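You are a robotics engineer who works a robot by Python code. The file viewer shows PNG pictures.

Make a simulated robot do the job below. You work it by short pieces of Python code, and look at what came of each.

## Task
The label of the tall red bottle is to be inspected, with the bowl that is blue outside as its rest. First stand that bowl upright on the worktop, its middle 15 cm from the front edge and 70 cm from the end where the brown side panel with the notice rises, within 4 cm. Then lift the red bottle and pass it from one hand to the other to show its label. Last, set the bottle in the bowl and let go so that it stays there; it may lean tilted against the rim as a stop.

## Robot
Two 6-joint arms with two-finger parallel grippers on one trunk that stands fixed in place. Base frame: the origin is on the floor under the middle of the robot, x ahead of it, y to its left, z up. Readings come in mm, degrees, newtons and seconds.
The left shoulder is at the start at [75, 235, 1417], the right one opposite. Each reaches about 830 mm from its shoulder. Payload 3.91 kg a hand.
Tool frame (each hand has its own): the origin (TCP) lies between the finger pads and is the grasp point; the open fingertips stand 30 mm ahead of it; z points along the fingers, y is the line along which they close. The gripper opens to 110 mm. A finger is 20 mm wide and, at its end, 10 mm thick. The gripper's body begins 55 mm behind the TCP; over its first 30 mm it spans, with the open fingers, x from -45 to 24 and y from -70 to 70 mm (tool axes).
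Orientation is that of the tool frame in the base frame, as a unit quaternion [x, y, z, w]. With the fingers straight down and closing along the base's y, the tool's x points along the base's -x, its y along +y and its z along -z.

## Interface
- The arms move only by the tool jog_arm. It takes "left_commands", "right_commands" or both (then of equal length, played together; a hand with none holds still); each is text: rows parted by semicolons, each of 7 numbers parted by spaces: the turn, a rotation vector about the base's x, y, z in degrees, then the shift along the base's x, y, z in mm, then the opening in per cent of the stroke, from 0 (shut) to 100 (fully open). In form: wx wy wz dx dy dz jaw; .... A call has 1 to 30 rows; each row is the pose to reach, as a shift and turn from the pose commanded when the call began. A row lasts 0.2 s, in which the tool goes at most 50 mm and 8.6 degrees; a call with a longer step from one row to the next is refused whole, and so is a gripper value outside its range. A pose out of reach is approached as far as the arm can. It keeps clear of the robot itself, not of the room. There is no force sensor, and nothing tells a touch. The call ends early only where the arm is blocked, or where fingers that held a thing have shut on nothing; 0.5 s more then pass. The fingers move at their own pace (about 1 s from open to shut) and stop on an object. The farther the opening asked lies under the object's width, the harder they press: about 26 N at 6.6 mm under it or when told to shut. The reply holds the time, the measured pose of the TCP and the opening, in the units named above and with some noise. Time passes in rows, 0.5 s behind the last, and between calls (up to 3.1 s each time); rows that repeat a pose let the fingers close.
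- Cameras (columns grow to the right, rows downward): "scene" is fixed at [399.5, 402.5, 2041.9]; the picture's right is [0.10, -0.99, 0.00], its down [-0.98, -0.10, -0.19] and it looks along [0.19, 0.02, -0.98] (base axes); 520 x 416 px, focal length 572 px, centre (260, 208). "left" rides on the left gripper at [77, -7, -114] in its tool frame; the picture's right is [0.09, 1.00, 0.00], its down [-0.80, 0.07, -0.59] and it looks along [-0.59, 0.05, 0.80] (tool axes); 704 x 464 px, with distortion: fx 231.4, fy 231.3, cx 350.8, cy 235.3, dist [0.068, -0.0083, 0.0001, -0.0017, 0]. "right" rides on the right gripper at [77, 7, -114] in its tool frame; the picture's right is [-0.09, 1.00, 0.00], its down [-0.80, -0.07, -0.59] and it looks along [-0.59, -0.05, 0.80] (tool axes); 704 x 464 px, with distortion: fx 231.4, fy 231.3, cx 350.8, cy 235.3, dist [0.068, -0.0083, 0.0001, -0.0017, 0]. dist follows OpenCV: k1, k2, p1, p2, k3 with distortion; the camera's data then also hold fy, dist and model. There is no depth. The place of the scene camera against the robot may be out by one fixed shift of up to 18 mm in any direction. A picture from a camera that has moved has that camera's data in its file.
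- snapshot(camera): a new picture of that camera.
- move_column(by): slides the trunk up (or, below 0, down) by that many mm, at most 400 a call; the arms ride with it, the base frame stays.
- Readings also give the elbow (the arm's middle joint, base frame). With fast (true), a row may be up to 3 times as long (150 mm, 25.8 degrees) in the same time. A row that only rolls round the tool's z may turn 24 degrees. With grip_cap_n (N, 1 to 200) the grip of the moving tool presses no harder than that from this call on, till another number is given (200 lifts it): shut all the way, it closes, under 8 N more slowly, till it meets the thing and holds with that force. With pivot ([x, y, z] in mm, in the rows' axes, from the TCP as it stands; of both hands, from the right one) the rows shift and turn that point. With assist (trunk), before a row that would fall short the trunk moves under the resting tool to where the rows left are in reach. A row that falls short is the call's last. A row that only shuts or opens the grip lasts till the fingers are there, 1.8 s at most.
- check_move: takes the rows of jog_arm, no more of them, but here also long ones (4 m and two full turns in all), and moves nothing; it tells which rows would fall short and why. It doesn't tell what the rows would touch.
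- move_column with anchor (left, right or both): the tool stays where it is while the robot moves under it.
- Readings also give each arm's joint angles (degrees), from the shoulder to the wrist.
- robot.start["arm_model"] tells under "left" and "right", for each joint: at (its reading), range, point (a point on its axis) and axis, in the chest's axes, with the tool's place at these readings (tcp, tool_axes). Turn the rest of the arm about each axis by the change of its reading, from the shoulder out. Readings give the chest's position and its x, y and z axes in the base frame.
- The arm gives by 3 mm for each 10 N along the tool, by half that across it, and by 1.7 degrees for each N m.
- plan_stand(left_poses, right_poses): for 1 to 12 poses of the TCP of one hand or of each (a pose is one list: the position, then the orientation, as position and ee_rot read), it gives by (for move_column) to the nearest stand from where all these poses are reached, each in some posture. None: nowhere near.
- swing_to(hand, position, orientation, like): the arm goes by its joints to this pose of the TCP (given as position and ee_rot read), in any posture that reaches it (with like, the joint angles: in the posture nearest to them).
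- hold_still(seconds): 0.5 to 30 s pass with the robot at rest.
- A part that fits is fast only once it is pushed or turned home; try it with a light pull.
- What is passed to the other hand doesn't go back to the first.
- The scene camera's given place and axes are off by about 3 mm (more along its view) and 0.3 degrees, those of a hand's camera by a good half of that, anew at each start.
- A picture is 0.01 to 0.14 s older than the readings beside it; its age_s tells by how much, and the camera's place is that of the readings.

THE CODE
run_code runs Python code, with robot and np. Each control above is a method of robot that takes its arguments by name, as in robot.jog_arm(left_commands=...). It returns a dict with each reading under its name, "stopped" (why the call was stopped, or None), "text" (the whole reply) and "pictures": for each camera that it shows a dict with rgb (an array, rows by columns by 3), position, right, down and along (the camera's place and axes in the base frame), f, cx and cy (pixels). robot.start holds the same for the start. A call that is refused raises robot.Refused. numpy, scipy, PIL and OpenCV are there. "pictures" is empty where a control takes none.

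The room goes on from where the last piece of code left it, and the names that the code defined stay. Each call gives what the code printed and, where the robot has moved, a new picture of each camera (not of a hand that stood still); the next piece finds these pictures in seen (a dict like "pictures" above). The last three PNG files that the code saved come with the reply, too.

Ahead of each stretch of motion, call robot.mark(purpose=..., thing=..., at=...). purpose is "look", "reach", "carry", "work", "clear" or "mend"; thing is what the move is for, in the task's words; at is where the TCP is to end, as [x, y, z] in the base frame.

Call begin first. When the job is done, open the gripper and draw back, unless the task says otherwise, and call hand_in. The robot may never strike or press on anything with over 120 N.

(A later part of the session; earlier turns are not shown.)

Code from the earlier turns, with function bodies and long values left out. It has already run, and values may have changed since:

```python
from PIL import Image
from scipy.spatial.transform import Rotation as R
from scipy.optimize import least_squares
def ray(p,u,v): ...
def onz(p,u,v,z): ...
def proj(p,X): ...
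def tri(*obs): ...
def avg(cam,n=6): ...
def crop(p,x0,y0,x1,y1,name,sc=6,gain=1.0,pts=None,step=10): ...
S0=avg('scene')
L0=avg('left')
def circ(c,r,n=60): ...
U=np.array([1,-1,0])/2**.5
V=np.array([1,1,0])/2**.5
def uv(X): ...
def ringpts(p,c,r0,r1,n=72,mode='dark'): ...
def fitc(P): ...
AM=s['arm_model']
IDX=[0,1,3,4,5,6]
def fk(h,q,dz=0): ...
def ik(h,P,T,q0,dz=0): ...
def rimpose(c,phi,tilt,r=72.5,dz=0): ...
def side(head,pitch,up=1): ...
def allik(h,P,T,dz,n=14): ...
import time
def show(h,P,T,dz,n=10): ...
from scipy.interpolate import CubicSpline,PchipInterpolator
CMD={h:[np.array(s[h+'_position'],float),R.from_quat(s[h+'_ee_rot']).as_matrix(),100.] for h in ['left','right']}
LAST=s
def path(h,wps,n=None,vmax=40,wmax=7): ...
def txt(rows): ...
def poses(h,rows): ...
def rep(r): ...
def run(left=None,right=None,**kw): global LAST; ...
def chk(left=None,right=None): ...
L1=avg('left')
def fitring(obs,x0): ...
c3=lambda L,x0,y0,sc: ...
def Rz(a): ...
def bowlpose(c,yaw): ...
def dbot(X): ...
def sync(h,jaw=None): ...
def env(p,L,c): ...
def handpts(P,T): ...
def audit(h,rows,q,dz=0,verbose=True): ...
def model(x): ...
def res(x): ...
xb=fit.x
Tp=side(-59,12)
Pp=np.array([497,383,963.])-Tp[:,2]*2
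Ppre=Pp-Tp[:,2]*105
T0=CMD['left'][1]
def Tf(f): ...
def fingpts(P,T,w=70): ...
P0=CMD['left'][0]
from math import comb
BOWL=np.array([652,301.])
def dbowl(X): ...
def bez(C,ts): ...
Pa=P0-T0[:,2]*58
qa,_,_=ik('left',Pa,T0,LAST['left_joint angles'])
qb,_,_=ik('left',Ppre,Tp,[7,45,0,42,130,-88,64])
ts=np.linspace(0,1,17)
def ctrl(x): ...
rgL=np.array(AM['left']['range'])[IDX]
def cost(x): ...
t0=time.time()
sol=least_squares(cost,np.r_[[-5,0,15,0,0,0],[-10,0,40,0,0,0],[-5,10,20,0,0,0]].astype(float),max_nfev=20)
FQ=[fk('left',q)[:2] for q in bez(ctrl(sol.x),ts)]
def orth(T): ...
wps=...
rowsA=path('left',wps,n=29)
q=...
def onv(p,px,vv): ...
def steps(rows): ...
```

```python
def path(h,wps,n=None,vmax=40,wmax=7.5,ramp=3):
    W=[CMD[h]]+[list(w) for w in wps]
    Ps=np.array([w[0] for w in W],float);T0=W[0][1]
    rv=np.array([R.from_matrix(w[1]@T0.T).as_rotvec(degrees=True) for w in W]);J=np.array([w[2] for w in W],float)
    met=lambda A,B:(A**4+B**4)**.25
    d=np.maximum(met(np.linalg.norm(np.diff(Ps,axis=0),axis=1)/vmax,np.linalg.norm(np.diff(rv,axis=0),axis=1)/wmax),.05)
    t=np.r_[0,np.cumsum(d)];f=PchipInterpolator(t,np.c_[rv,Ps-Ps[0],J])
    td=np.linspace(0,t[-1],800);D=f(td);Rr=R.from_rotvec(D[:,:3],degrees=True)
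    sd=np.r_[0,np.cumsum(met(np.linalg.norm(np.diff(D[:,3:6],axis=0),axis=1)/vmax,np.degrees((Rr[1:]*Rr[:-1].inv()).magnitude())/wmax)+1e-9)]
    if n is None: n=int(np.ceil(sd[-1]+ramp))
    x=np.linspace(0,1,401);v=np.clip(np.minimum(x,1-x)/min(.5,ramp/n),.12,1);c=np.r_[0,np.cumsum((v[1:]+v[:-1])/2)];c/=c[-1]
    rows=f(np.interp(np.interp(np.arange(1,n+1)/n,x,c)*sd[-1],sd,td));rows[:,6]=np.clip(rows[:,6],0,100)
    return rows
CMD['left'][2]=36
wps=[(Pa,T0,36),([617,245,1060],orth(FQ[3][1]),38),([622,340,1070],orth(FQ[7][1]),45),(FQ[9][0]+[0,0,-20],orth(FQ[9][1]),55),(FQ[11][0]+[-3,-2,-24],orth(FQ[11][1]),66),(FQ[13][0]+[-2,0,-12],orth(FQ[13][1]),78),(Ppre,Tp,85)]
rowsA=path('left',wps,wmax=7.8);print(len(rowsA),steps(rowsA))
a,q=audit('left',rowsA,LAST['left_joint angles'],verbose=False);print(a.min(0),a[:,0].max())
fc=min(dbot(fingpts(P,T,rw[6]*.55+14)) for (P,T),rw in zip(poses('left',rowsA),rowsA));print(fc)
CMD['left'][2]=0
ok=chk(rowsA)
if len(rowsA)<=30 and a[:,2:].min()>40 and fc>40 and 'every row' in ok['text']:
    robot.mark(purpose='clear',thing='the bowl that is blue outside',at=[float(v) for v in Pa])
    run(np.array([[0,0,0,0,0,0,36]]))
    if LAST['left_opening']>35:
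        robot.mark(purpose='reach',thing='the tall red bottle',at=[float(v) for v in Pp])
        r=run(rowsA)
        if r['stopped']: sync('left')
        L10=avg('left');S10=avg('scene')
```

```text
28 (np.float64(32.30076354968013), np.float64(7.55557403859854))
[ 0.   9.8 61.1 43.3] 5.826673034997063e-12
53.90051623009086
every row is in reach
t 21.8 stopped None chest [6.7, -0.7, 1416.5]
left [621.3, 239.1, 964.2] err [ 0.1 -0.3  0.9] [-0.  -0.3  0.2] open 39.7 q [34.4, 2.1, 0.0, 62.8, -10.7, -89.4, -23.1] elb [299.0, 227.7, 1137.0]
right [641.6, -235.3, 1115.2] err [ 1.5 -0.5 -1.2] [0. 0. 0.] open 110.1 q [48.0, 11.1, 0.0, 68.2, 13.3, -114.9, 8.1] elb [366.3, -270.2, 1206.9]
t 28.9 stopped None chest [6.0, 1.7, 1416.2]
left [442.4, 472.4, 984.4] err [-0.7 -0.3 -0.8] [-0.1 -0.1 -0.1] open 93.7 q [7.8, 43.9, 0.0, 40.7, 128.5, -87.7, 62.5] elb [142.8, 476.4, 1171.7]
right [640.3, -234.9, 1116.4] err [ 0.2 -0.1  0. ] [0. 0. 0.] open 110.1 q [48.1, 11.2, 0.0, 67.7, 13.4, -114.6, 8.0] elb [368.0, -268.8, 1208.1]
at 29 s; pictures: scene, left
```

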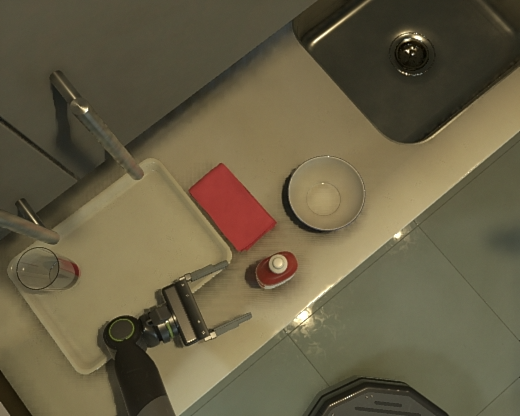

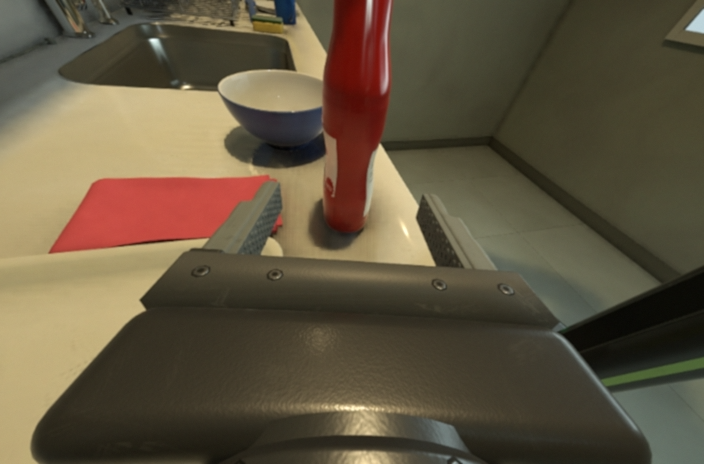

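```python
def botpts(c,Rb=np.eye(3),hh=(0,12,40,70,105,135,160),x=None,m=60):
    _,yaw,e,a,b=model(xb if x is None else x);o=[]
    for h in hh:
        t=np.linspace(0,2*np.pi,m,endpoint=False);i=int(h)
        X=a[i]*np.sign(np.cos(t))*np.abs(np.cos(t))**(2/e);Y=b[i]*np.sign(np.sin(t))*np.abs(np.sin(t))**(2/e)
        o.append(np.c_[X,Y,0*t+h])
    return np.array(c)+np.concatenate(o)@Rb.T
crop(L10,200,0,480,260,'a.png',5,1.4,pts=np.r_[botpts([xb[0],xb[1],900],Rz(xb[2])),circ([653,302,970],71.3,60)],step=20)
rp10=ringpts(S10,(326.7,193.3),35.5,39.5,mode='bright')
c10=fitc(np.array([onz(S10,*q,970) for q in rp10]));print(c10,uv(np.r_[c10[:2]+[3.5,2],970]))
crop(S10,130,140,400,360,'b.png',5,1.3,step=20)
```

```text
[650.  299.8  71.6] [700.5 145.9 970. ]
at 29 s; pictures: a.png, b.png
```

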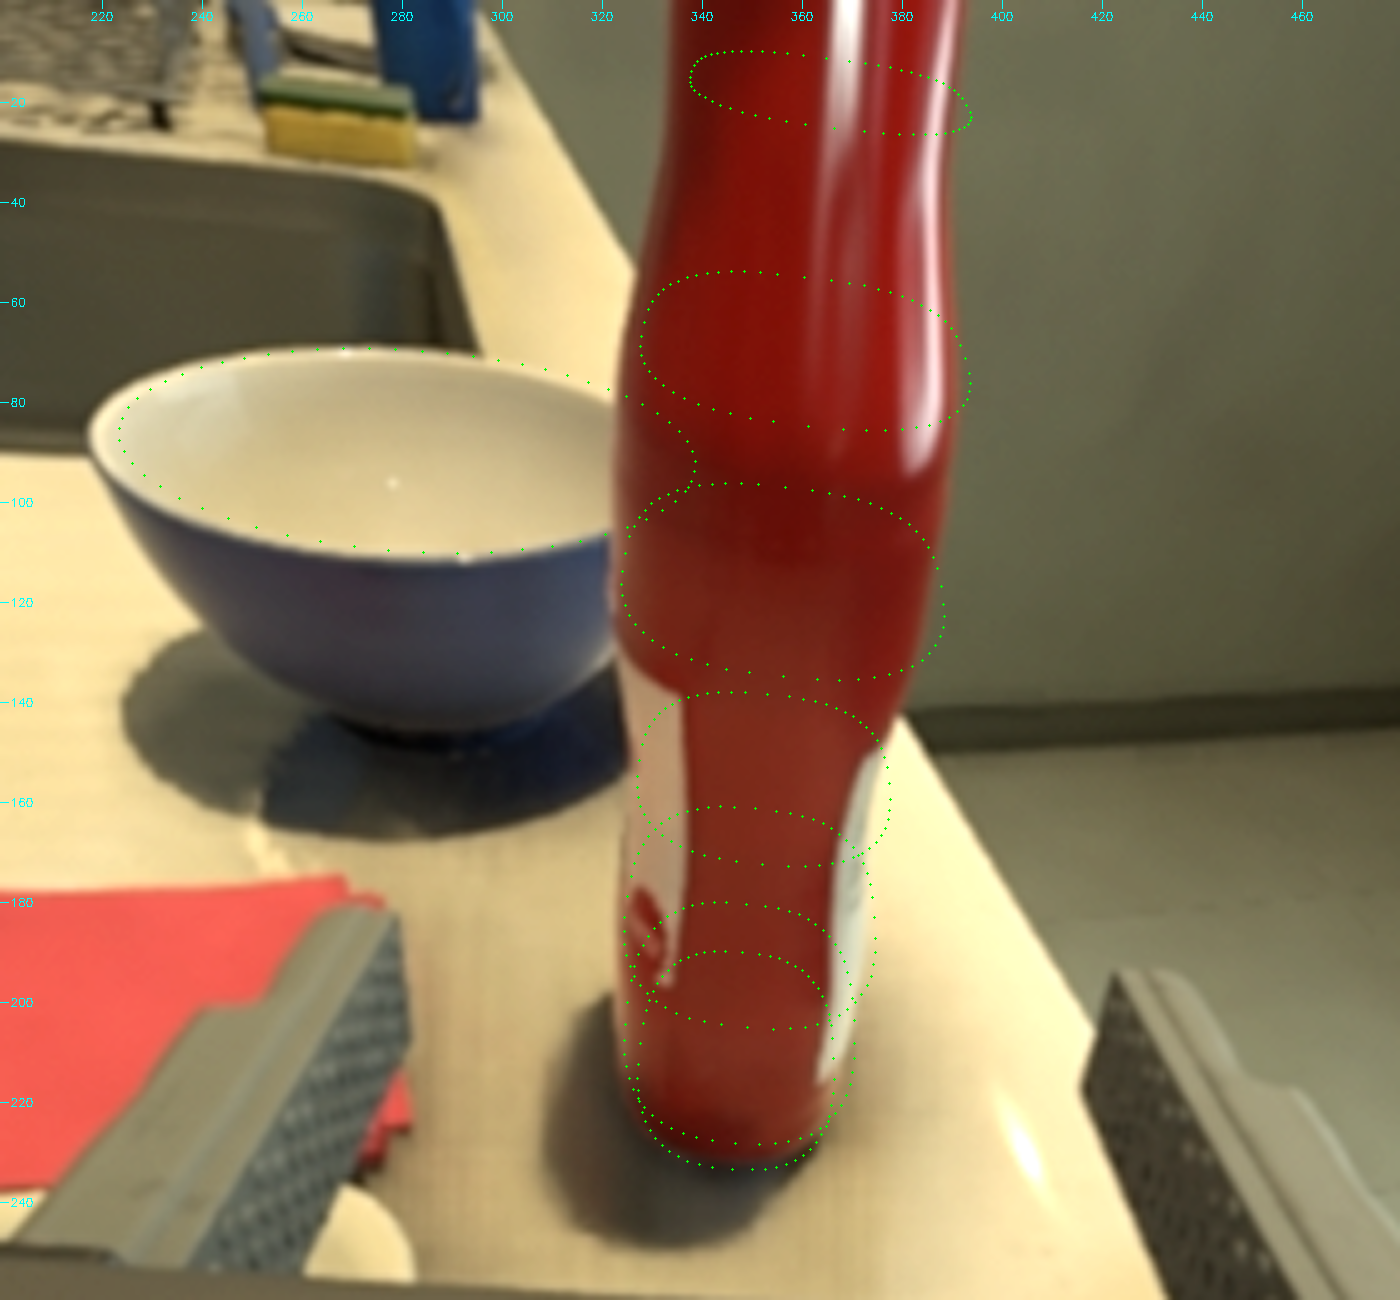

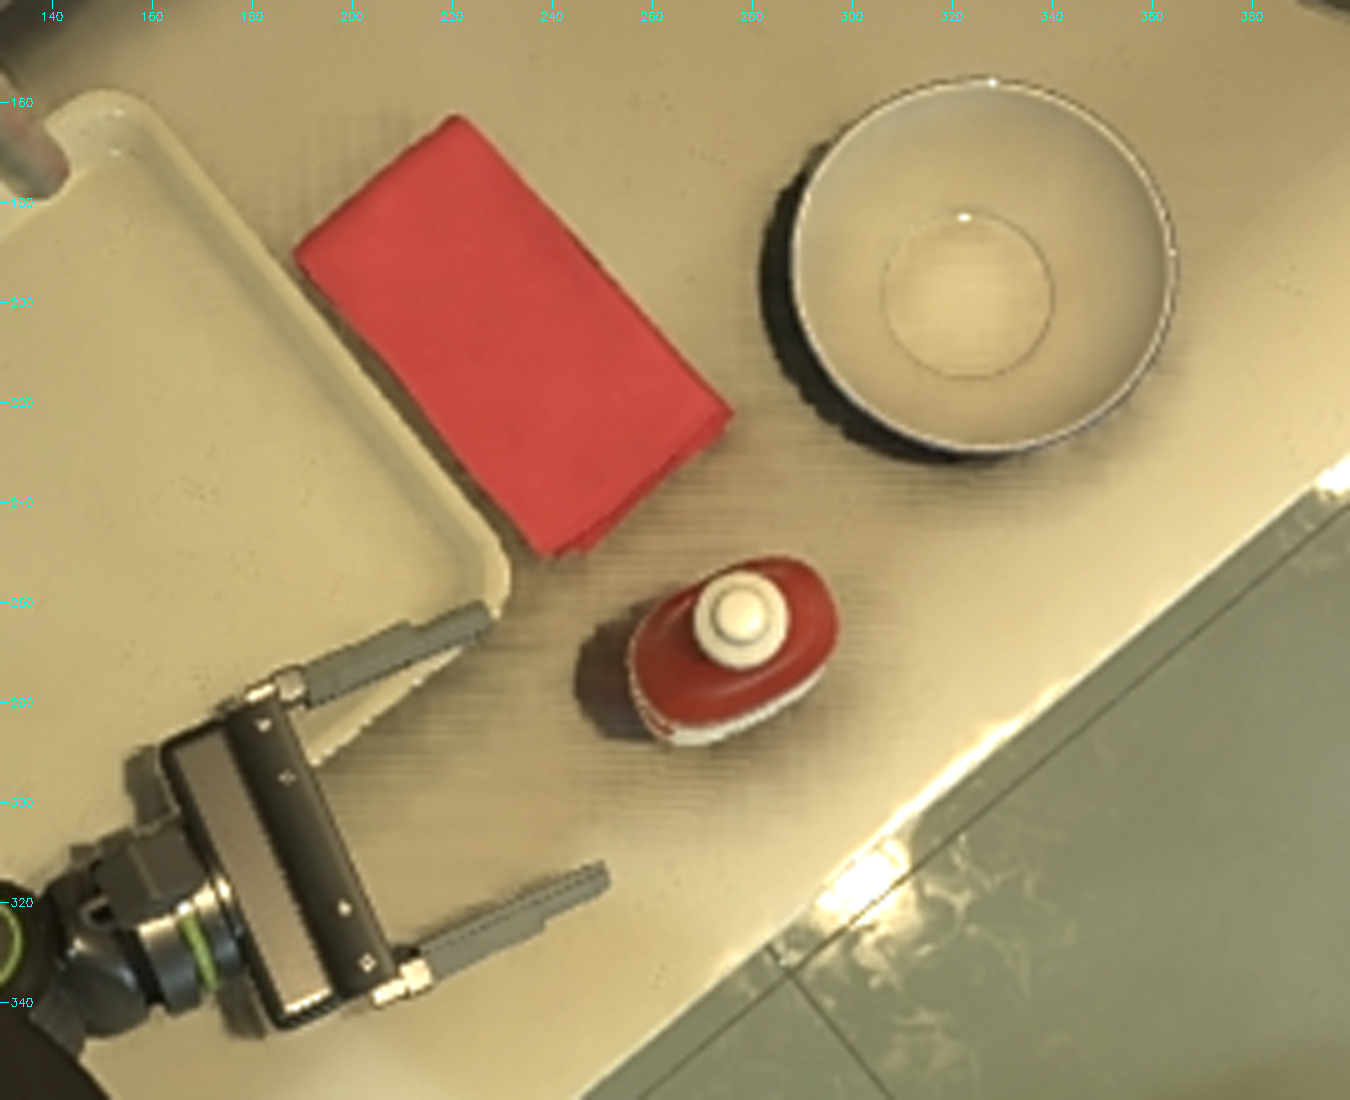

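```python
Pp=np.array([497.2,383.2,962.])+np.array([.857,.515,0])*1.8-Tp[:,2]*2
rows=path('left',[(Pp,Tp,72)],vmax=30)
robot.mark(purpose='reach',thing='the tall red bottle',at=[float(v) for v in Pp])
rows=np.r_[rows,[np.r_[rows[-1,:6],0]]*2]
r=run(rows)
if r['stopped']: sync('left')
L11=avg('left');S11=avg('scene')
crop(S11,170,200,340,340,'b.png',6,1.3,step=20)
```

```text
t 31.7 stopped None chest [6.5, 1.4, 1416.2]
left [498.1, 387.3, 962.6] err [0.4 1.5 0.2] [-0.1  0.5 -0. ] open 47.9 q [11.2, 35.0, 0.0, 46.4, 120.7, -78.1, 67.2] elb [166.5, 433.5, 1138.2]
right [640.5, -234.8, 1116.5] err [0.4 0.  0.1] [0. 0. 0.] open 110.1 q [48.1, 11.1, 0.0, 67.8, 13.3, -114.7, 8.1] elb [367.1, -268.9, 1205.3]
at 32 s; pictures: scene, left, b.png
```

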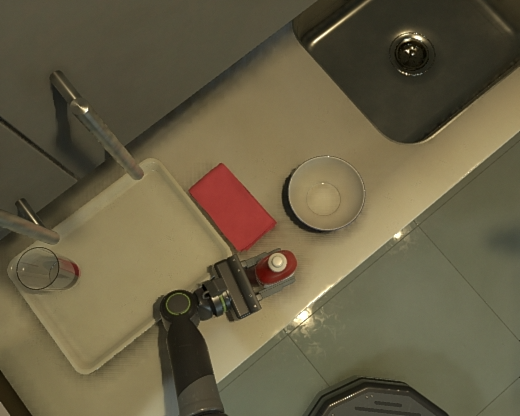

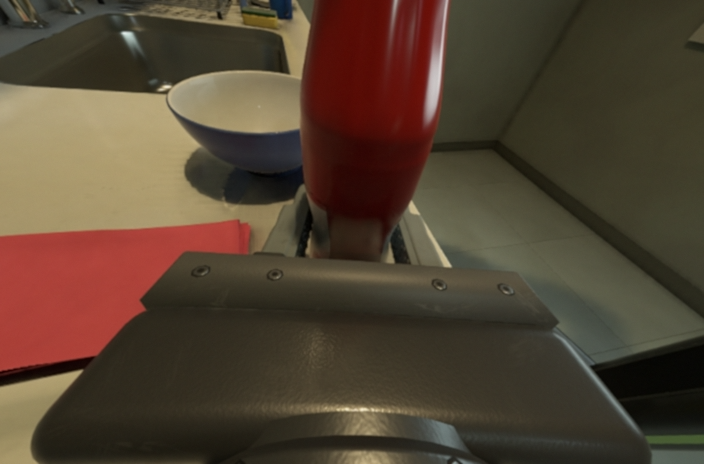

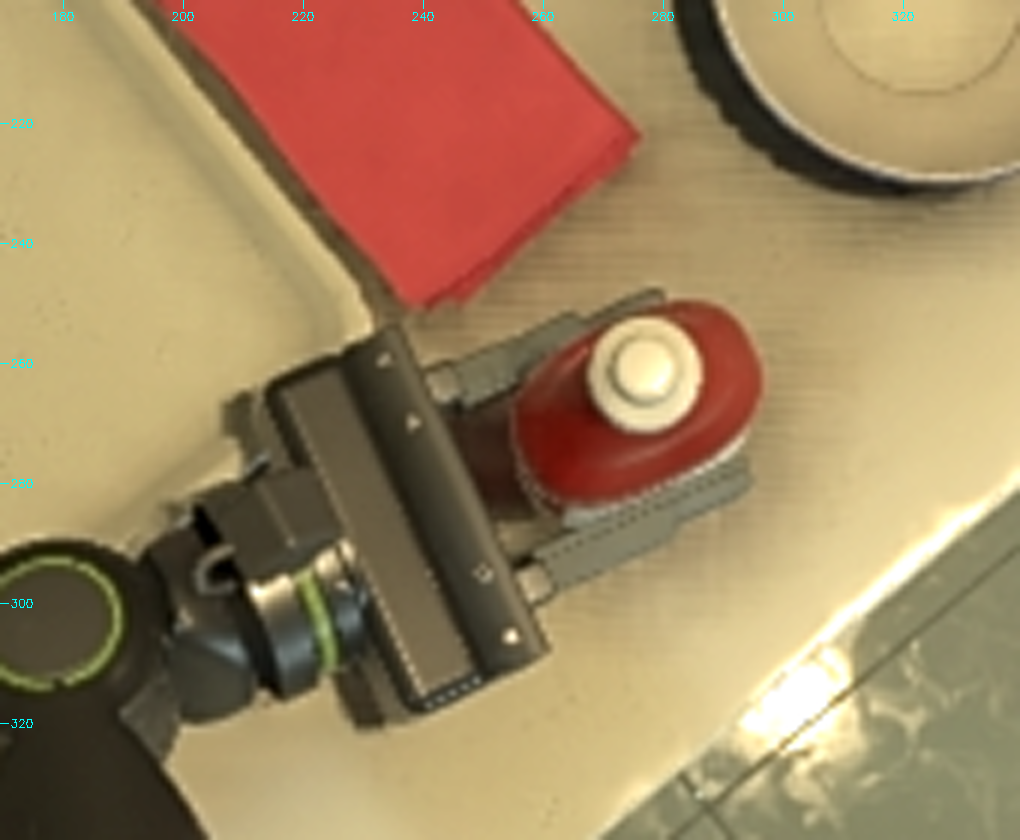

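```python
# bottle in left hand
PL=np.array(LAST['left_position']);TL=R.from_quat(LAST['left_ee_rot']).as_matrix()
bL=TL.T@(np.array([499.3,385,900.])-PL);RbL=TL.T@Rz(-59)
HL=-61;Ph=np.array([512,192,1205.]);TLh=side(HL,12)
base=Ph+TLh@bL;TR=side(HL+180,12);PR=base+[0,0,111]-TR[:,2]*4;PRpre=PR-TR[:,2]*95
print(base,PR,PRpre)
rl=path('left',[(CMD['left'][0]+[0,-4,55],Tp,0),([505,310,1135],side(-60,12),0),(Ph,TLh,0)],n=22,ramp=5)
rr=path('right',[(PRpre,TR,80)],n=22)
print(steps(rl),steps(rr))
q=np.array(LAST['right_joint angles'])
for P,T in poses('right',rr)+[(PR,TR)]:
    q,e,m=ik('right',P,T,q);print(P,q,round(e),round(m))
a,q=audit('left',rl,LAST['left_joint angles'],verbose=False);print(a.min(0),a[:,0].max(),q)
chk(rl,rr);
```

```text
[ 513.6  189.7 1142.4] [ 515.5  186.3 1254.2] [ 560.6  105.  1274. ]
(np.float64(19.563633703683898), np.float64(0.1792774984546142)) (np.float64(20.109860058885893), np.float64(5.0386717454853684))
[ 639.3 -231.4 1118. ] [  49.2   11.     0.    65.3   13.7 -114.1    8.5] 0 1
[ 637.2 -222.5 1122.1] [  50.3   10.6    0.    63.8   15.  -115.    10.6] 2 0
[ 633.7 -207.6 1129. ] [  52.4   10.     0.    60.    17.7 -115.    14.1] 11 0
[ 629.6 -189.8 1137.3] [  55.4    9.4    0.    54.5   21.1 -115.    18.2] 20 0
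[ 625.4 -172.  1145.5] [  59.1    8.7    0.    47.6   24.6 -115.    22.1] 26 0
[ 621.2 -154.1 1153.8] [  63.4    8.     0.    39.2   27.8 -115.    25.3] 30 0
[ 617.  -136.3 1162.1] [  67.9    7.2    0.    30.5   31.  -115.    28.2] 31 0
[ 612.9 -118.4 1170.4] [  71.6    6.5    0.    23.4   34.4 -115.    31.1] 31 0
[ 608.7 -100.6 1178.6] [  74.4    5.8    0.    18.1   38.  -115.    34.2] 30 0
[ 604.5  -82.7 1186.9] [  76.5    5.1    0.    14.1   41.9 -115.    37.7] 28 0
[ 600.3  -64.9 1195.2] [  78.     4.3    0.    11.3   46.  -115.    41.4] 26 0
[ 596.2  -47.  1203.5] [  78.9    3.6    0.     9.5   50.3 -115.    45.5] 25 0
[ 592.   -29.2 1211.7] [  79.1    2.8    0.     9.2   54.8 -115.    50.1] 24 0
[ 587.8  -11.3 1220. ] [  78.1    1.8    0.    11.5   59.7 -115.    56.1] 24 0
[ 583.6    6.5 1228.3] [  64.     0.7    0.    41.7   68.6 -115.    77.2] 19 0
[ 579.5   24.4 1236.6] [  62.9   -0.4    0.    44.5   72.3 -115.    83.7] 9 0
[ 575.3   42.2 1244.8] [  62.5   -1.6    0.    45.6   75.6 -114.5   89. ] 0 1
[ 571.1   60.  1253.1] [  61.6   -2.9    0.    47.1   78.7 -111.6   94. ] 0 3
[ 566.9   77.9 1261.4] [  60.5   -4.3    0.    48.8   81.3 -108.5   98.7] 0 7
[ 563.5   92.8 1268.3] [  59.5   -5.6    0.    50.3   83.1 -105.6  102.5] 0 9
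[ 561.4  101.7 1272.4] [  58.8   -6.5    0.    51.3   84.  -103.8  104.7] 0 11
[ 560.6  105.  1274. ] [  58.6   -6.8    0.    51.7   84.3 -103.1  105.5] 0 12
[ 515.5  186.3 1254.2] [ 54.7 -17.3   0.   54.8  74.9 -98.2 106. ] 0 6
[ 0.  33.1 76.  -8.3] 8.811016753479136e-12 [ 10.5  30.2   0.  110.9  89.2 -60.2 132.3]
right hand would fall short: row 2, 3, 4, 5, 6, 7, 8, 9, 10, 11, 12, 13, 14, 15, 16, 17, 18, 19, 20, 21, 22 (row 2: joint 5 at its end (1 is at the shoulder); short by 5.0 mm and 1.0 degrees; another posture of the arm reaches the last pose; with assist the robot looks for a place from which the rows are in reach)
at 32 s; pictures: scene
```

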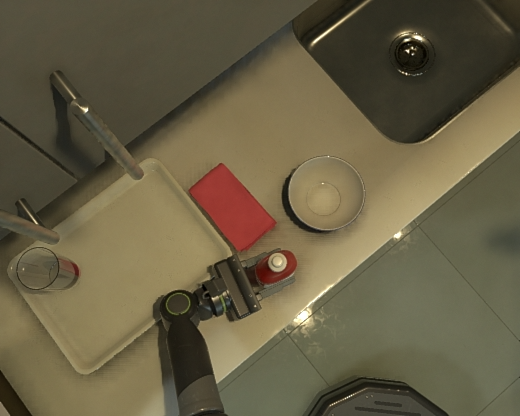

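```python
def jpath(h,q0,P1,T1,seed,jaw,n,dz=0,bulge=None,ramp=4):
    qa,_,_=ik(h,CMD[h][0],CMD[h][1],q0,dz);qb,e,m=ik(h,P1,T1,seed,dz);assert e<1,e
    x=np.linspace(0,1,401);v=np.clip(np.minimum(x,1-x)/min(.5,ramp/n),.12,1);c=np.r_[0,np.cumsum((v[1:]+v[:-1])/2)];c/=c[-1]
    rows=[]
    for f in np.interp(np.arange(1,n+1)/n,x,c):
        q=qa+(qb-qa)*f+(0 if bulge is None else np.array(bulge)*4*f*(1-f));P,T,_=fk(h,q,dz)
        rows.append(np.r_[R.from_matrix(T@CMD[h][1].T).as_rotvec(degrees=True),P-CMD[h][0],CMD[h][2]+(jaw-CMD[h][2])*f])
    return np.array(rows)
rr=jpath('right',LAST['right_joint angles'],PRpre,TR,[58,-7,0,52,84,-103,105],80,22,bulge=[0,0,0,0,0,4,0])
print(steps(rr));print(np.array([p for p,_ in poses('right',rr)])[::3])
ok=chk(rl,rr)
if 'every row' in ok['text']:
    robot.mark(purpose='carry',thing='the tall red bottle',at=[float(v) for v in Ph])
    r=run(rl,rr)
    if r['stopped']: sync('left');sync('right')
    L12=avg('left');S12=avg('scene');R12=avg('right')
    PL=np.array(LAST['left_position']);TL=R.from_quat(LAST['left_ee_rot']).as_matrix()
    bp_=botpts(PL+TL@bL,TL@RbL)
    crop(R12,200,0,500,270,'a.png',5,1.4,pts=bp_,step=20)
    crop(S12,300,120,520,340,'b.png',5,1.3,step=20,pts=circ(PL+TL@bL+[-3.5,-2,210],15))
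```

```text
(np.float64(23.854020205732507), np.float64(6.409724453826769))
[[ 640.7 -231.2 1116.4]
 [ 645.8 -186.9 1118.3]
 [ 645.7 -116.6 1130.2]
 [ 636.3  -50.5 1152. ]
 [ 619.2    8.2 1182.2]
 [ 596.4   57.1 1218.8]
 [ 571.2   93.5 1257.8]
 [ 560.6  105.  1274. ]]
every row is in reach
t 37.2 stopped None chest [7.5, 2.0, 1416.9]
left [510.7, 193.3, 1206.0] err [-1.3  1.3  1. ] [0.  0.3 0.1] open 47.9 q [9.5, 30.9, 0.0, 113.0, 89.0, -59.6, 133.8] elb [159.3, 412.2, 1125.0]
right [558.7, 104.2, 1275.4] err [-1.9 -0.8  1.4] [-0.   0.2 -0.1] open 88.0 q [56.7, -7.2, 0.0, 56.3, 84.2, -103.6, 108.3] elb [378.5, -148.2, 1234.1]
at 37 s; pictures: scene, right, left, a.png, b.png
```

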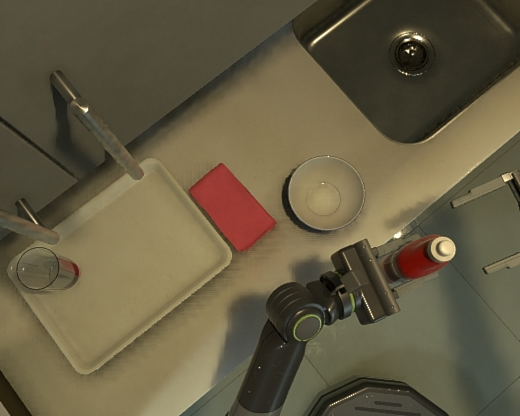

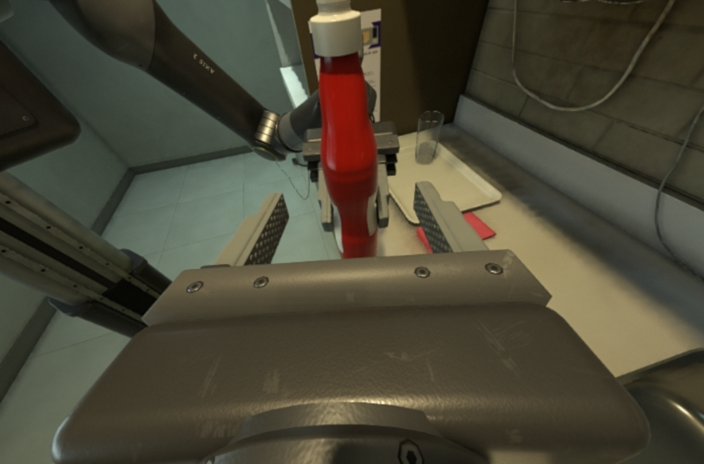

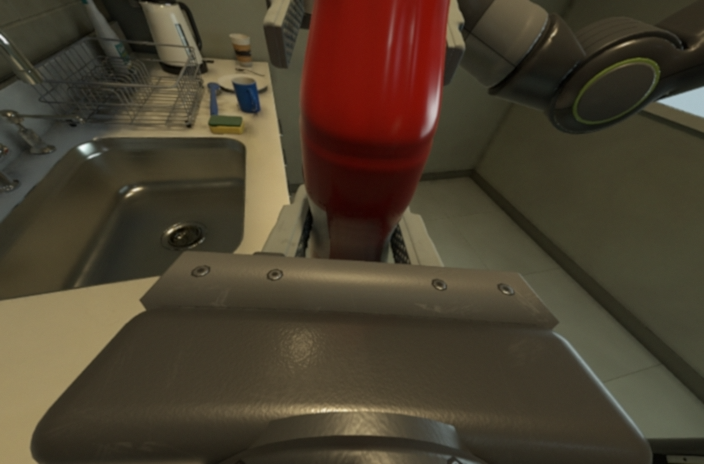

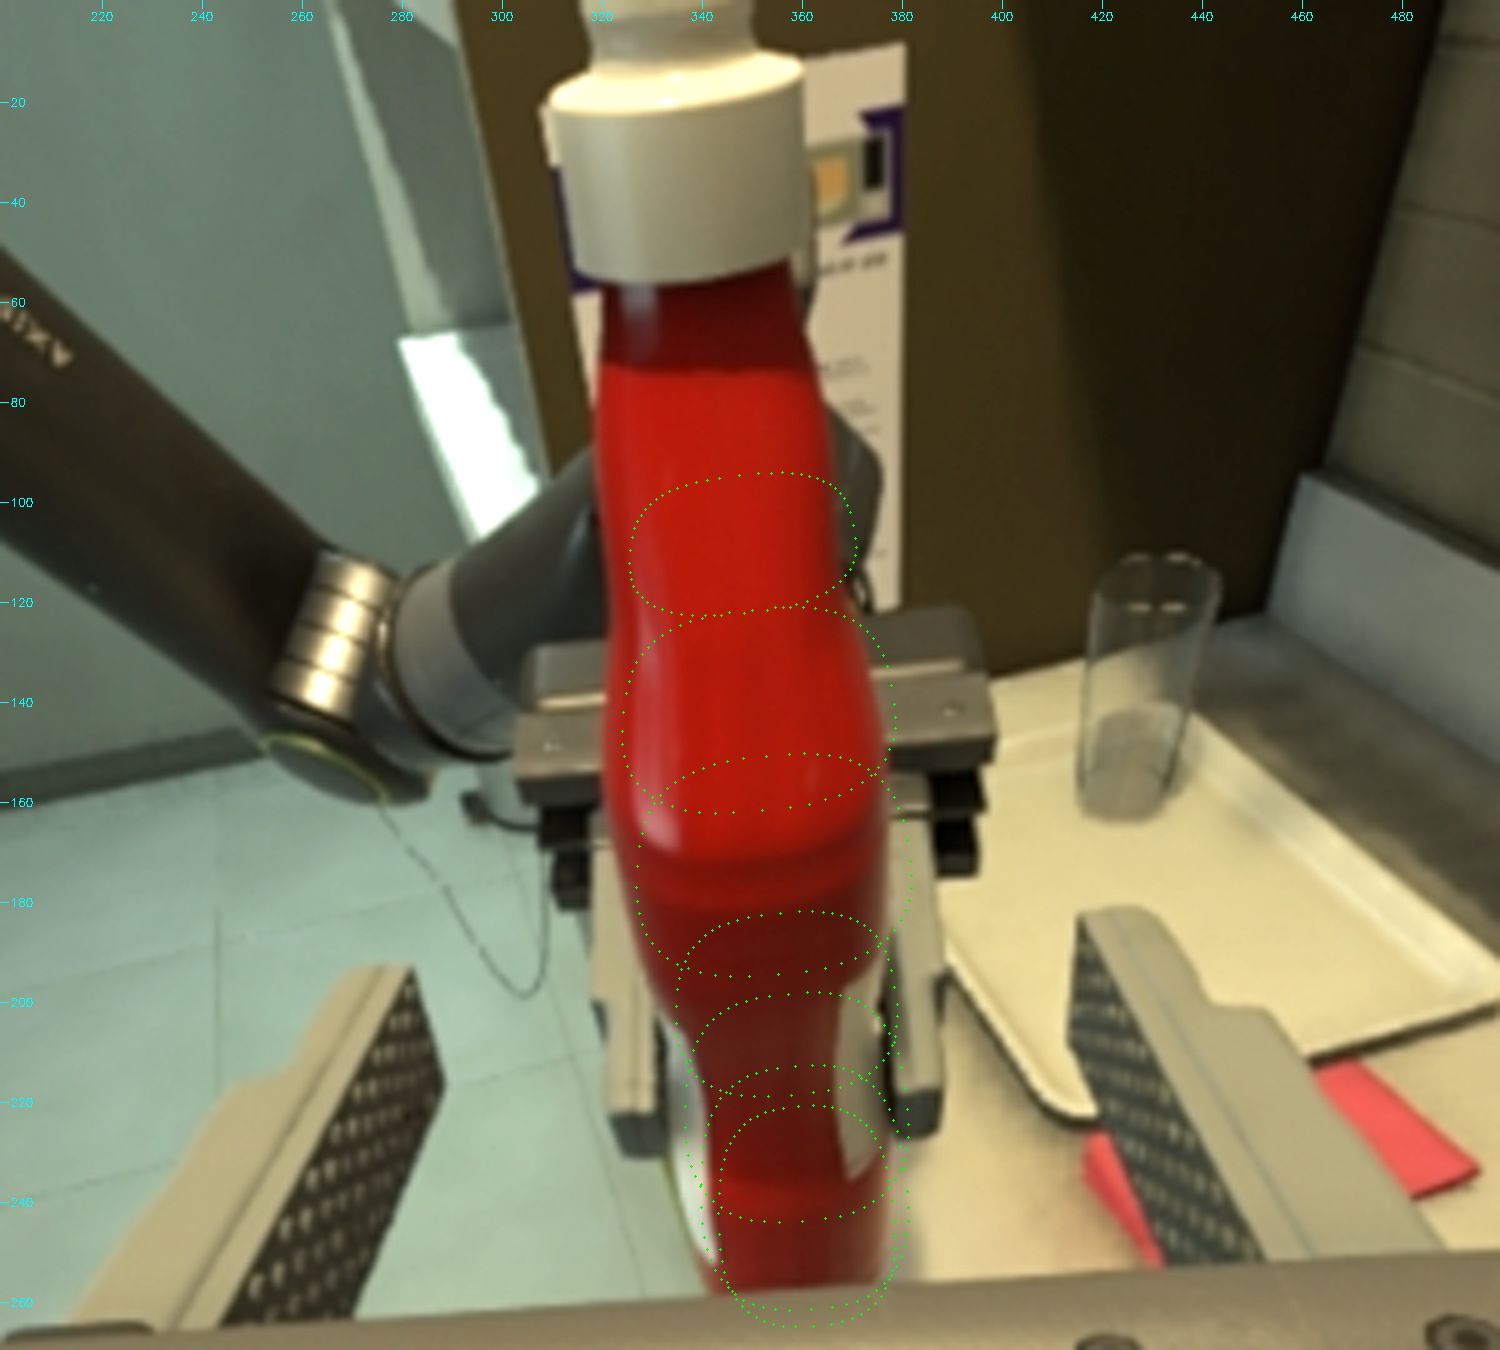

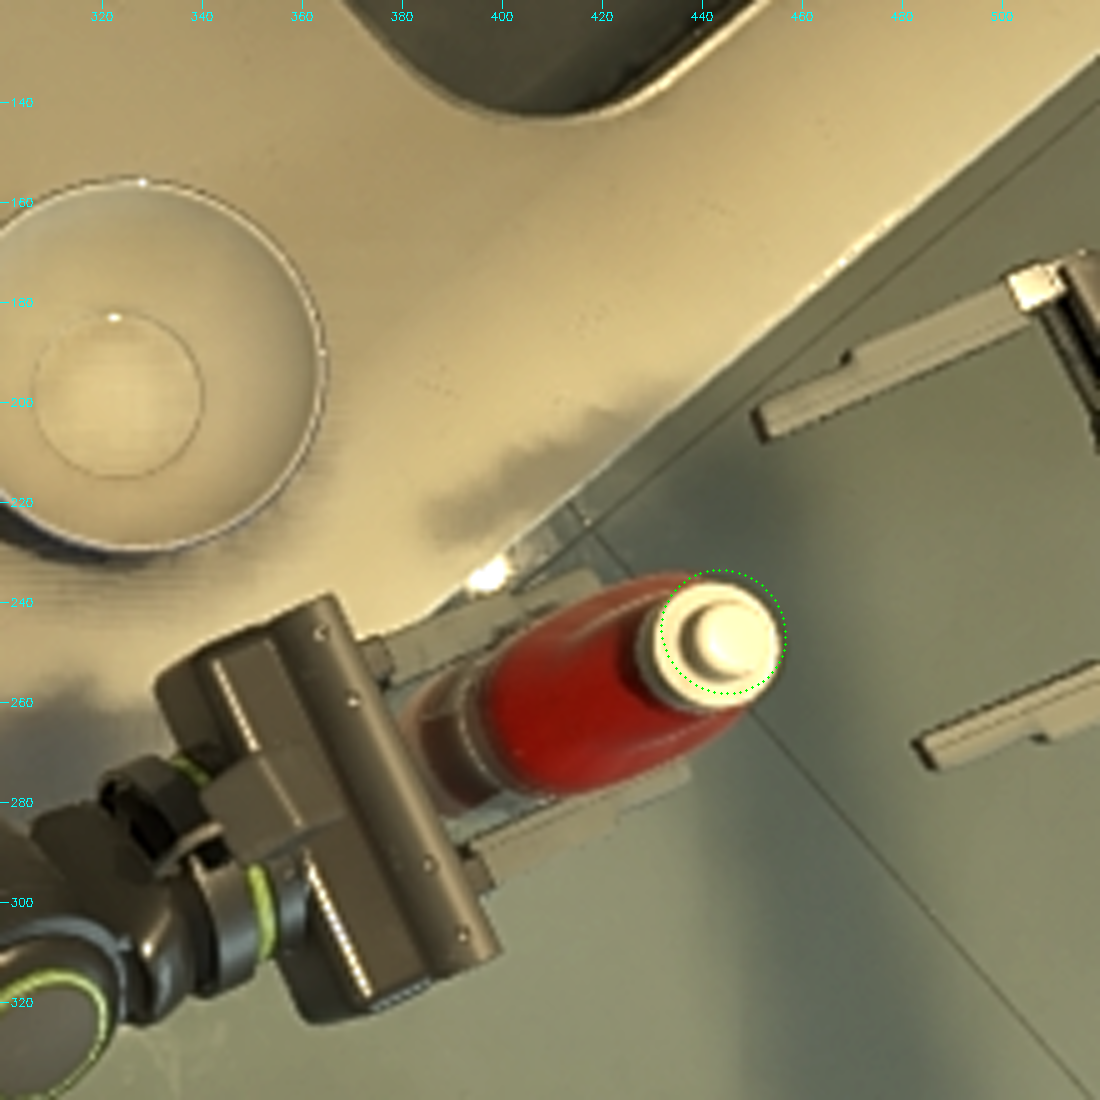

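```python
PR2=PR-TR[:,1]*1.5+[0,0,0.5]
rows=path('right',[(PR2,TR,72)],vmax=28)
chk(right=rows)
robot.mark(purpose='reach',thing='the tall red bottle',at=[float(v) for v in PR2])
rows=np.r_[rows,[np.r_[rows[-1,:6],0]]*3]
r=run(right=rows)
if r['stopped']: sync('right')
L13=avg('left');S13=avg('scene');R13=avg('right')
crop(S13,300,120,520,340,'b.png',5,1.3,step=20)
Image.fromarray(L13['rgb']).save('a.png')
```

```text
every row is in reach
t 40.2 stopped None chest [6.2, 2.3, 1417.0]
left [510.4, 193.0, 1206.3] err [-1.6  1.   1.3] [0.  0.2 0. ] open 47.9 q [9.6, 30.7, 0.0, 113.1, 88.8, -59.7, 133.7] elb [157.5, 409.8, 1122.8]
right [513.0, 185.4, 1255.5] err [-1.2 -0.2  0.8] [-0.3  0.1 -0.2] open 49.6 q [52.8, -18.0, 0.0, 59.1, 73.9, -99.3, 108.4] elb [343.5, -89.6, 1217.9]
at 40 s; pictures: scene, right, b.png, a.png
```

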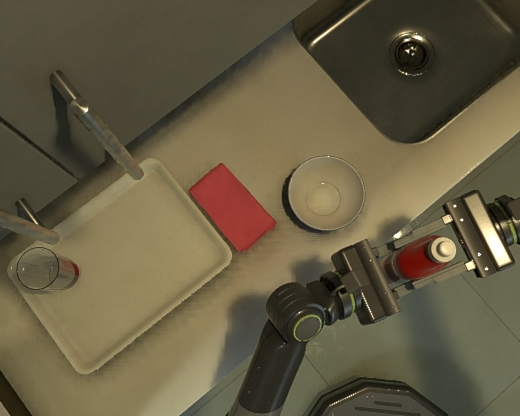

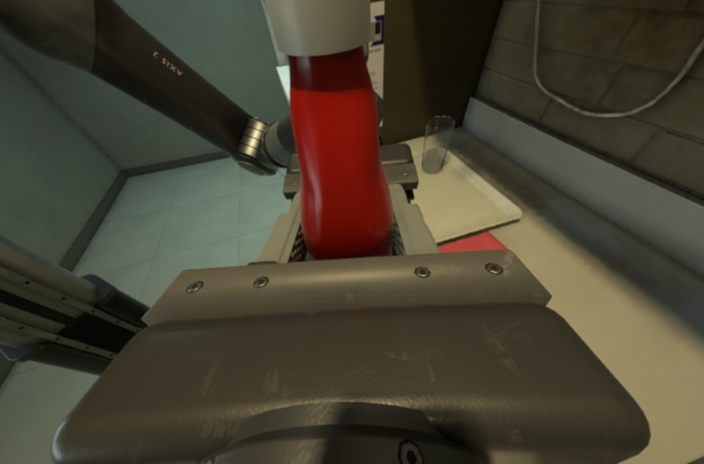

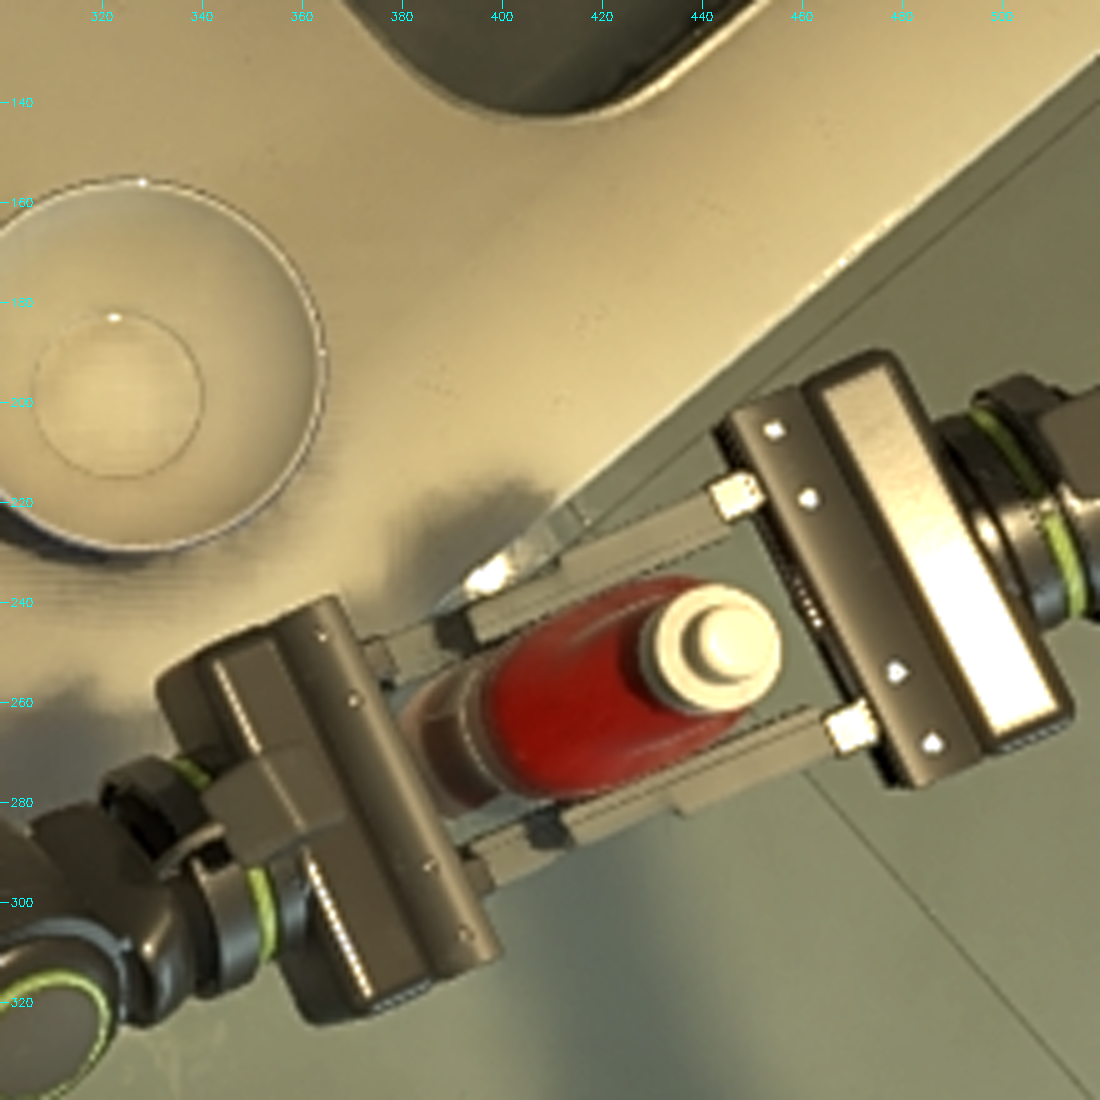

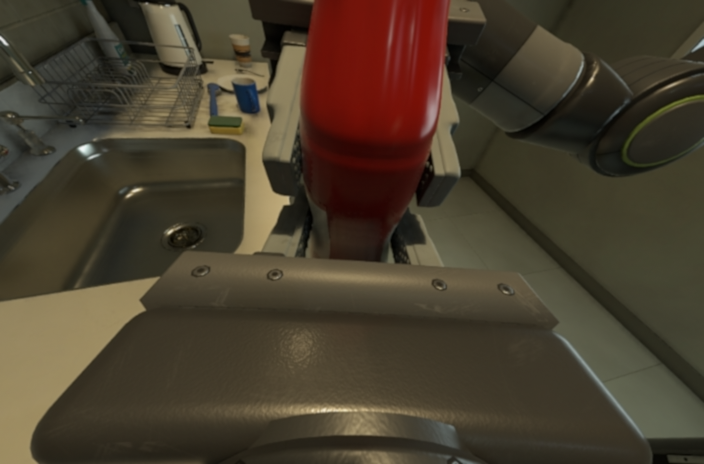

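```python
PRm=np.array(LAST['right_position']);TRm=R.from_quat(LAST['right_ee_rot']).as_matrix()
PL=np.array(LAST['left_position']);TL=R.from_quat(LAST['left_ee_rot']).as_matrix()
bR=TRm.T@(PL+TL@bL-PRm);RbR=TRm.T@TL@RbL;print(bR,np.degrees((TL@RbL)[:,2]))
q=LAST['right_joint angles']
for dz in [0,-100,-200,-300,-380]:
    q,e,m=ik('right',CMD['right'][0],TR,q,dz);print('R',dz,q,round(e),round(m),uv(fk('right',q,dz)[2][2]))
for dz in [-300,-340,-380]:
  for hd in [72,76,80,84]:
    T=side(hd,12)
    for zz in [990,916]:
      qq,e,m=ik('right',np.array([653.5,302,zz])-T@bR,T,[80,-20,0,35,60,-52,130],dz);print('  place',dz,hd,zz,qq,round(e),round(m,1),uv(fk('right',qq,dz)[2][2]))
for P,hd,pit in [([440,320,1236],-61,12),([420,370,1240],-50,20),([420,380,1200],-55,12)]:
    q=LAST['left_joint angles']
    for dz in [0,-100,-200,-300,-380]:
        q,e,m=ik('left',np.array(P,float),side(hd,pit),q,dz);print('L',P,dz,q,round(e),round(m),uv(fk('left',q,dz)[2][2]))
```

```text
[-108.1    2.    28.8] [-0.2 -0.1 57.3]
R 0 [ 54.3 -17.4   0.   55.5  74.8 -98.4 106.3] 0 6 [ 762.6 -350.  1225.5]
R -100 [ 62.3 -15.9   0.   61.7  80.2 -98.6 119.8] 0 7 [ 779.  -331.4 1163. ]
R -200 [ 73.7 -12.6   0.   61.1  87.1 -96.5 129.6] 0 10 [ 802.  -312.9 1123.1]
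R -300 [ 87.5  -8.1   0.   53.5  94.4 -94.  134.6] 0 15 [ 819.5 -302.5 1105.2]
R -380 [100.9  -4.2   0.   40.2 100.4 -93.4 133.6] 0 19 [ 819.1 -305.3 1108.6]
  place -300 72 990 [ 76.9 -21.9   0.   44.3  50.9 -50.5 137.9] 0 1.1 [ 746.9 -293.4 1035.1]
  place -300 72 916 [ 70.7 -23.    0.   40.5  55.  -47.1 126.8] 4 0.0 [ 740.6 -302.5 1004.3]
  place -300 76 990 [ 79.4 -20.3   0.   39.4  58.5 -51.8 131.7] 0 2.7 [ 755.1 -291.4 1048.6]
  place -300 76 916 [ 72.5 -22.    0.   37.   60.6 -48.7 122. ] 0 1.0 [ 746.5 -300.3 1013.4]
  place -300 80 990 [ 82.6 -18.9   0.   33.   66.5 -53.2 124.8] 0 4.1 [ 761.8 -289.  1066.5]
  place -300 80 916 [ 76.4 -20.5   0.   30.   68.8 -50.5 114.9] 0 2.5 [ 755.1 -295.7 1033. ]
  place -300 84 990 [ 87.5 -17.5   0.   23.4  75.7 -54.8 116. ] 0 5.5 [ 765.9 -285.8 1093.4]
  place -300 84 916 [ 82.6 -19.    0.   18.2  79.4 -52.3 104.9] 0 4.0 [ 761.  -288.8 1066.3]
  place -340 72 990 [ 81.8 -20.4   0.   43.4  51.5 -51.7 141.8] 0 2.6 [ 753.1 -288.2 1021. ]
  place -340 72 916 [ 73.2 -22.8   0.   44.   51.3 -49.1 133.9] 0 0.2 [ 741.8 -298.3  976.7]
  place -340 76 990 [ 84.2 -19.    0.   38.4  59.2 -52.8 135.4] 0 4.0 [ 760.  -287.1 1034.8]
  place -340 76 916 [ 75.9 -21.2   0.   39.   58.9 -50.5 127.8] 0 1.8 [ 750.8 -295.6  990.3]
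  place -340 80 990 [ 87.4 -17.6   0.   31.7  67.4 -54.  128.1] 0 5.4 [ 765.3 -285.6 1053.2]
  place -340 80 916 [ 79.3 -19.8   0.   32.5  66.8 -52.1 120.9] 0 3.2 [ 758.5 -292.2 1008.5]
  place -340 84 990 [ 92.5 -16.2   0.   21.3  77.1 -55.5 118.7] 0 6.8 [ 767.  -283.8 1082.1]
  place -340 84 916 [ 84.4 -18.3   0.   22.6  76.2 -53.9 112.1] 0 4.7 [ 763.8 -287.7 1036.2]
  place -380 72 990 [ 87.4 -18.7   0.   41.   53.2 -52.4 144.7] 0 4.3 [ 758.5 -284.2 1011.5]
  place -380 72 916 [ 77.6 -21.7   0.   44.3  50.9 -50.7 138.6] 0 1.3 [ 747.8 -292.5  958.7]
  place -380 76 990 [ 89.8 -17.4   0.   35.6  61.1 -53.3 137.8] 0 5.6 [ 763.8 -284.  1026.2]
  place -380 76 916 [ 80.1 -20.1   0.   39.4  58.6 -51.9 132.4] 0 2.9 [ 755.8 -290.7  972.2]
  place -380 80 990 [ 93.3 -16.    0.   28.1  69.8 -54.4 129.8] 0 7.0 [ 766.9 -283.6 1046.6]
  place -380 80 916 [ 83.3 -18.7   0.   32.9  66.5 -53.4 125.4] 0 4.3 [ 762.4 -288.4  990.2]
  place -380 84 990 [100.3 -14.7   0.   13.6  81.9 -55.6 117.4] 0 8.3 [ 762.7 -283.8 1086.1]
  place -380 84 916 [ 88.1 -17.3   0.   23.3  75.8 -54.9 116.6] 0 5.7 [ 766.2 -285.4 1017.1]
L [440, 320, 1236] 0 [ -7.4  66.1   0.  112.  136.  -44.7 105.3] 0 28 [ 107.1  -87.8 1274. ]
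L [440, 320, 1236] -100 [ -7.9  89.    0.  116.9 164.  -36.2  95.8] 3 0 [  96.5  -55.7 1308.8]
L [440, 320, 1236] -200 [  6.8  96.4   0.  113.3 164.  -42.6 111.6] 23 0 [ 115.   -41.8 1258.1]
L [440, 320, 1236] -300 [ 21.5 102.2   0.  108.2 164.  -48.9 126.3] 17 0 [ 121.6  -45.6 1199.7]
L [440, 320, 1236] -380 [ 39.5  97.3   0.  103.8 151.2 -55.8 146.9] 0 13 [ 137.9  -28.1 1106.6]
L [420, 370, 1240] 0 [-23.6  88.1   0.  115.5 164.  -27.7  85. ] 6 0 [  74.2  -79.4 1406.2]
L [420, 370, 1240] -100 [-11.2  97.7   0.  112.2 164.  -36.3 100.2] 47 0 [ 101.2  -55.1 1360.7]
L [420, 370, 1240] -200 [  4.1 106.    0.  105.6 164.  -49.4 116.3] 62 0 [ 117.7  -54.7 1314.4]
L [420, 370, 1240] -300 [ 25.5 107.1   0.  100.9 153.1 -60.3 140.2] 47 11 [ 118.7  -59.  1228. ]
L [420, 370, 1240] -380 [ 38.5 107.1   0.   97.6 148.7 -64.7 151.5] 18 15 [ 117.7  -61.4 1151.7]
L [420, 380, 1200] 0 [-18.2  71.3   0.  105.8 153.4 -43.3  84.9] 0 11 [  74.6 -105.8 1308.1]
L [420, 380, 1200] -100 [-13.   85.6   0.  107.6 164.  -44.   89.4] 32 0 [  87.1  -66.6 1288.4]
L [420, 380, 1200] -200 [  1.   94.2   0.  103.4 164.  -52.7 105. ] 59 0 [ 109.3  -44.9 1242.5]
L [420, 380, 1200] -300 [ 16.  101.5   0.   98.1 164.  -60.5 120.4] 59 0 [ 119.9  -45.2 1192.9]
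L [420, 380, 1200] -380 [ 26.6 106.1   0.   94.4 164.  -63.5 130.8] 41 0 [ 119.5  -56.  1142.8]
at 40 s; pictures: none, as the robot has not moved
```

```python
for P in [[435,310,1350],[440,300,1370],[420,290,1350]]:
  for hd,pit in [(-61,12),(-61,25),(-50,20),(-70,15),(-40,20)]:
    q,e,m=ik('left',np.array(P,float),side(hd,pit),[0,80,0,115,140,-45,120],0);pts=fk('left',q,-300)[2]
    print(P,hd,pit,q,round(e),round(m),'elb',uv(pts[2]),'wr',uv(pts[4]))
```

```text
[435, 310, 1350] -61 12 [ -6.4  90.4   0.  118.9 164.  -34.6  98.1] 7 0 elb [  99.3  -52.9 1117.6] wr [ 368.4   53.  1088.2]
[435, 310, 1350] -61 25 [ -8.6 104.1   0.  120.3 164.  -32.8 102.8] 2 0 elb [ 112.5  -54.3 1199.2] wr [ 376.4   45.9 1130. ]
[435, 310, 1350] -50 20 [-10.3 101.8   0.  125.4 164.  -18.1 104.9] 17 0 elb [ 107.8  -54.2 1184.9] wr [ 378.6   21.6 1110.9]
[435, 310, 1350] -70 15 [  0.5  85.4   0.  114.5 153.4 -48.2 107.3] 0 11 elb [ 109.3  -45.1 1088.4] wr [ 373.9   74.7 1099.1]
[435, 310, 1350] -40 20 [-14.5 106.8   0.  132.6 101.1   2.1 172. ] 23 0 elb [ 116.4  -55.7 1212.6] wr [ 383.5  -14.8 1105.5]
[440, 300, 1370] -61 12 [ -3.5  92.3   0.  120.2 164.  -32.9 101.7] 5 0 elb [ 103.7  -49.1 1129.4] wr [ 376.9   47.9 1108.9]
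[440, 300, 1370] -61 25 [ -1.6 101.    0.  121.2 153.5 -34.3 116.4] 0 10 elb [ 111.3  -50.4 1182.7] wr [ 385.3   41.1 1150.2]
[440, 300, 1370] -50 20 [ -7.2 104.4   0.  126.4 164.  -17.2 109. ] 15 0 elb [ 113.2  -54.1 1200.9] wr [ 386.8   16.5 1132.4]
[440, 300, 1370] -70 15 [  5.   84.8   0.  115.4 150.4 -48.1 113.6] 0 14 elb [ 117.2  -38.4 1086.8] wr [ 384.5   71.2 1119.1]
[440, 300, 1370] -40 20 [-10.2 108.9   0.  133.1 164.    0.5 113.6] 21 0 elb [ 121.3  -56.8 1226.2] wr [ 392.3  -17.7 1128.4]
[420, 290, 1350] -61 12 [ -7.4  91.2   0.  123.8 164.  -30.   98.3] 10 0 elb [  98.4  -53.8 1122. ] wr [ 374.8   29.1 1087.3]
[420, 290, 1350] -61 25 [ -8.8 105.3   0.  125.  164.  -28.6 103.8] 6 0 elb [ 114.4  -54.8 1205.7] wr [ 383.7   23.4 1129.3]
[420, 290, 1350] -50 20 [-11.  103.    0.  130.8 164.  -12.4 105.5] 19 0 elb [ 109.6  -54.6 1191.9] wr [ 384.    -4.9 1109.7]
[420, 290, 1350] -70 15 [ -2.5  88.6   0.  119.7 156.7 -42.6 104.7] 0 7 elb [ 104.   -48.6 1107. ] wr [ 377.4   50.  1099.1]
[420, 290, 1350] -40 20 [-14.1 107.    0.  138.2 163.    6.7 110.4] 22 1 elb [ 117.   -55.7 1214.2] wr [ 386.5  -43.  1105.9]
at 40 s; pictures: none, as the robot has not moved
```

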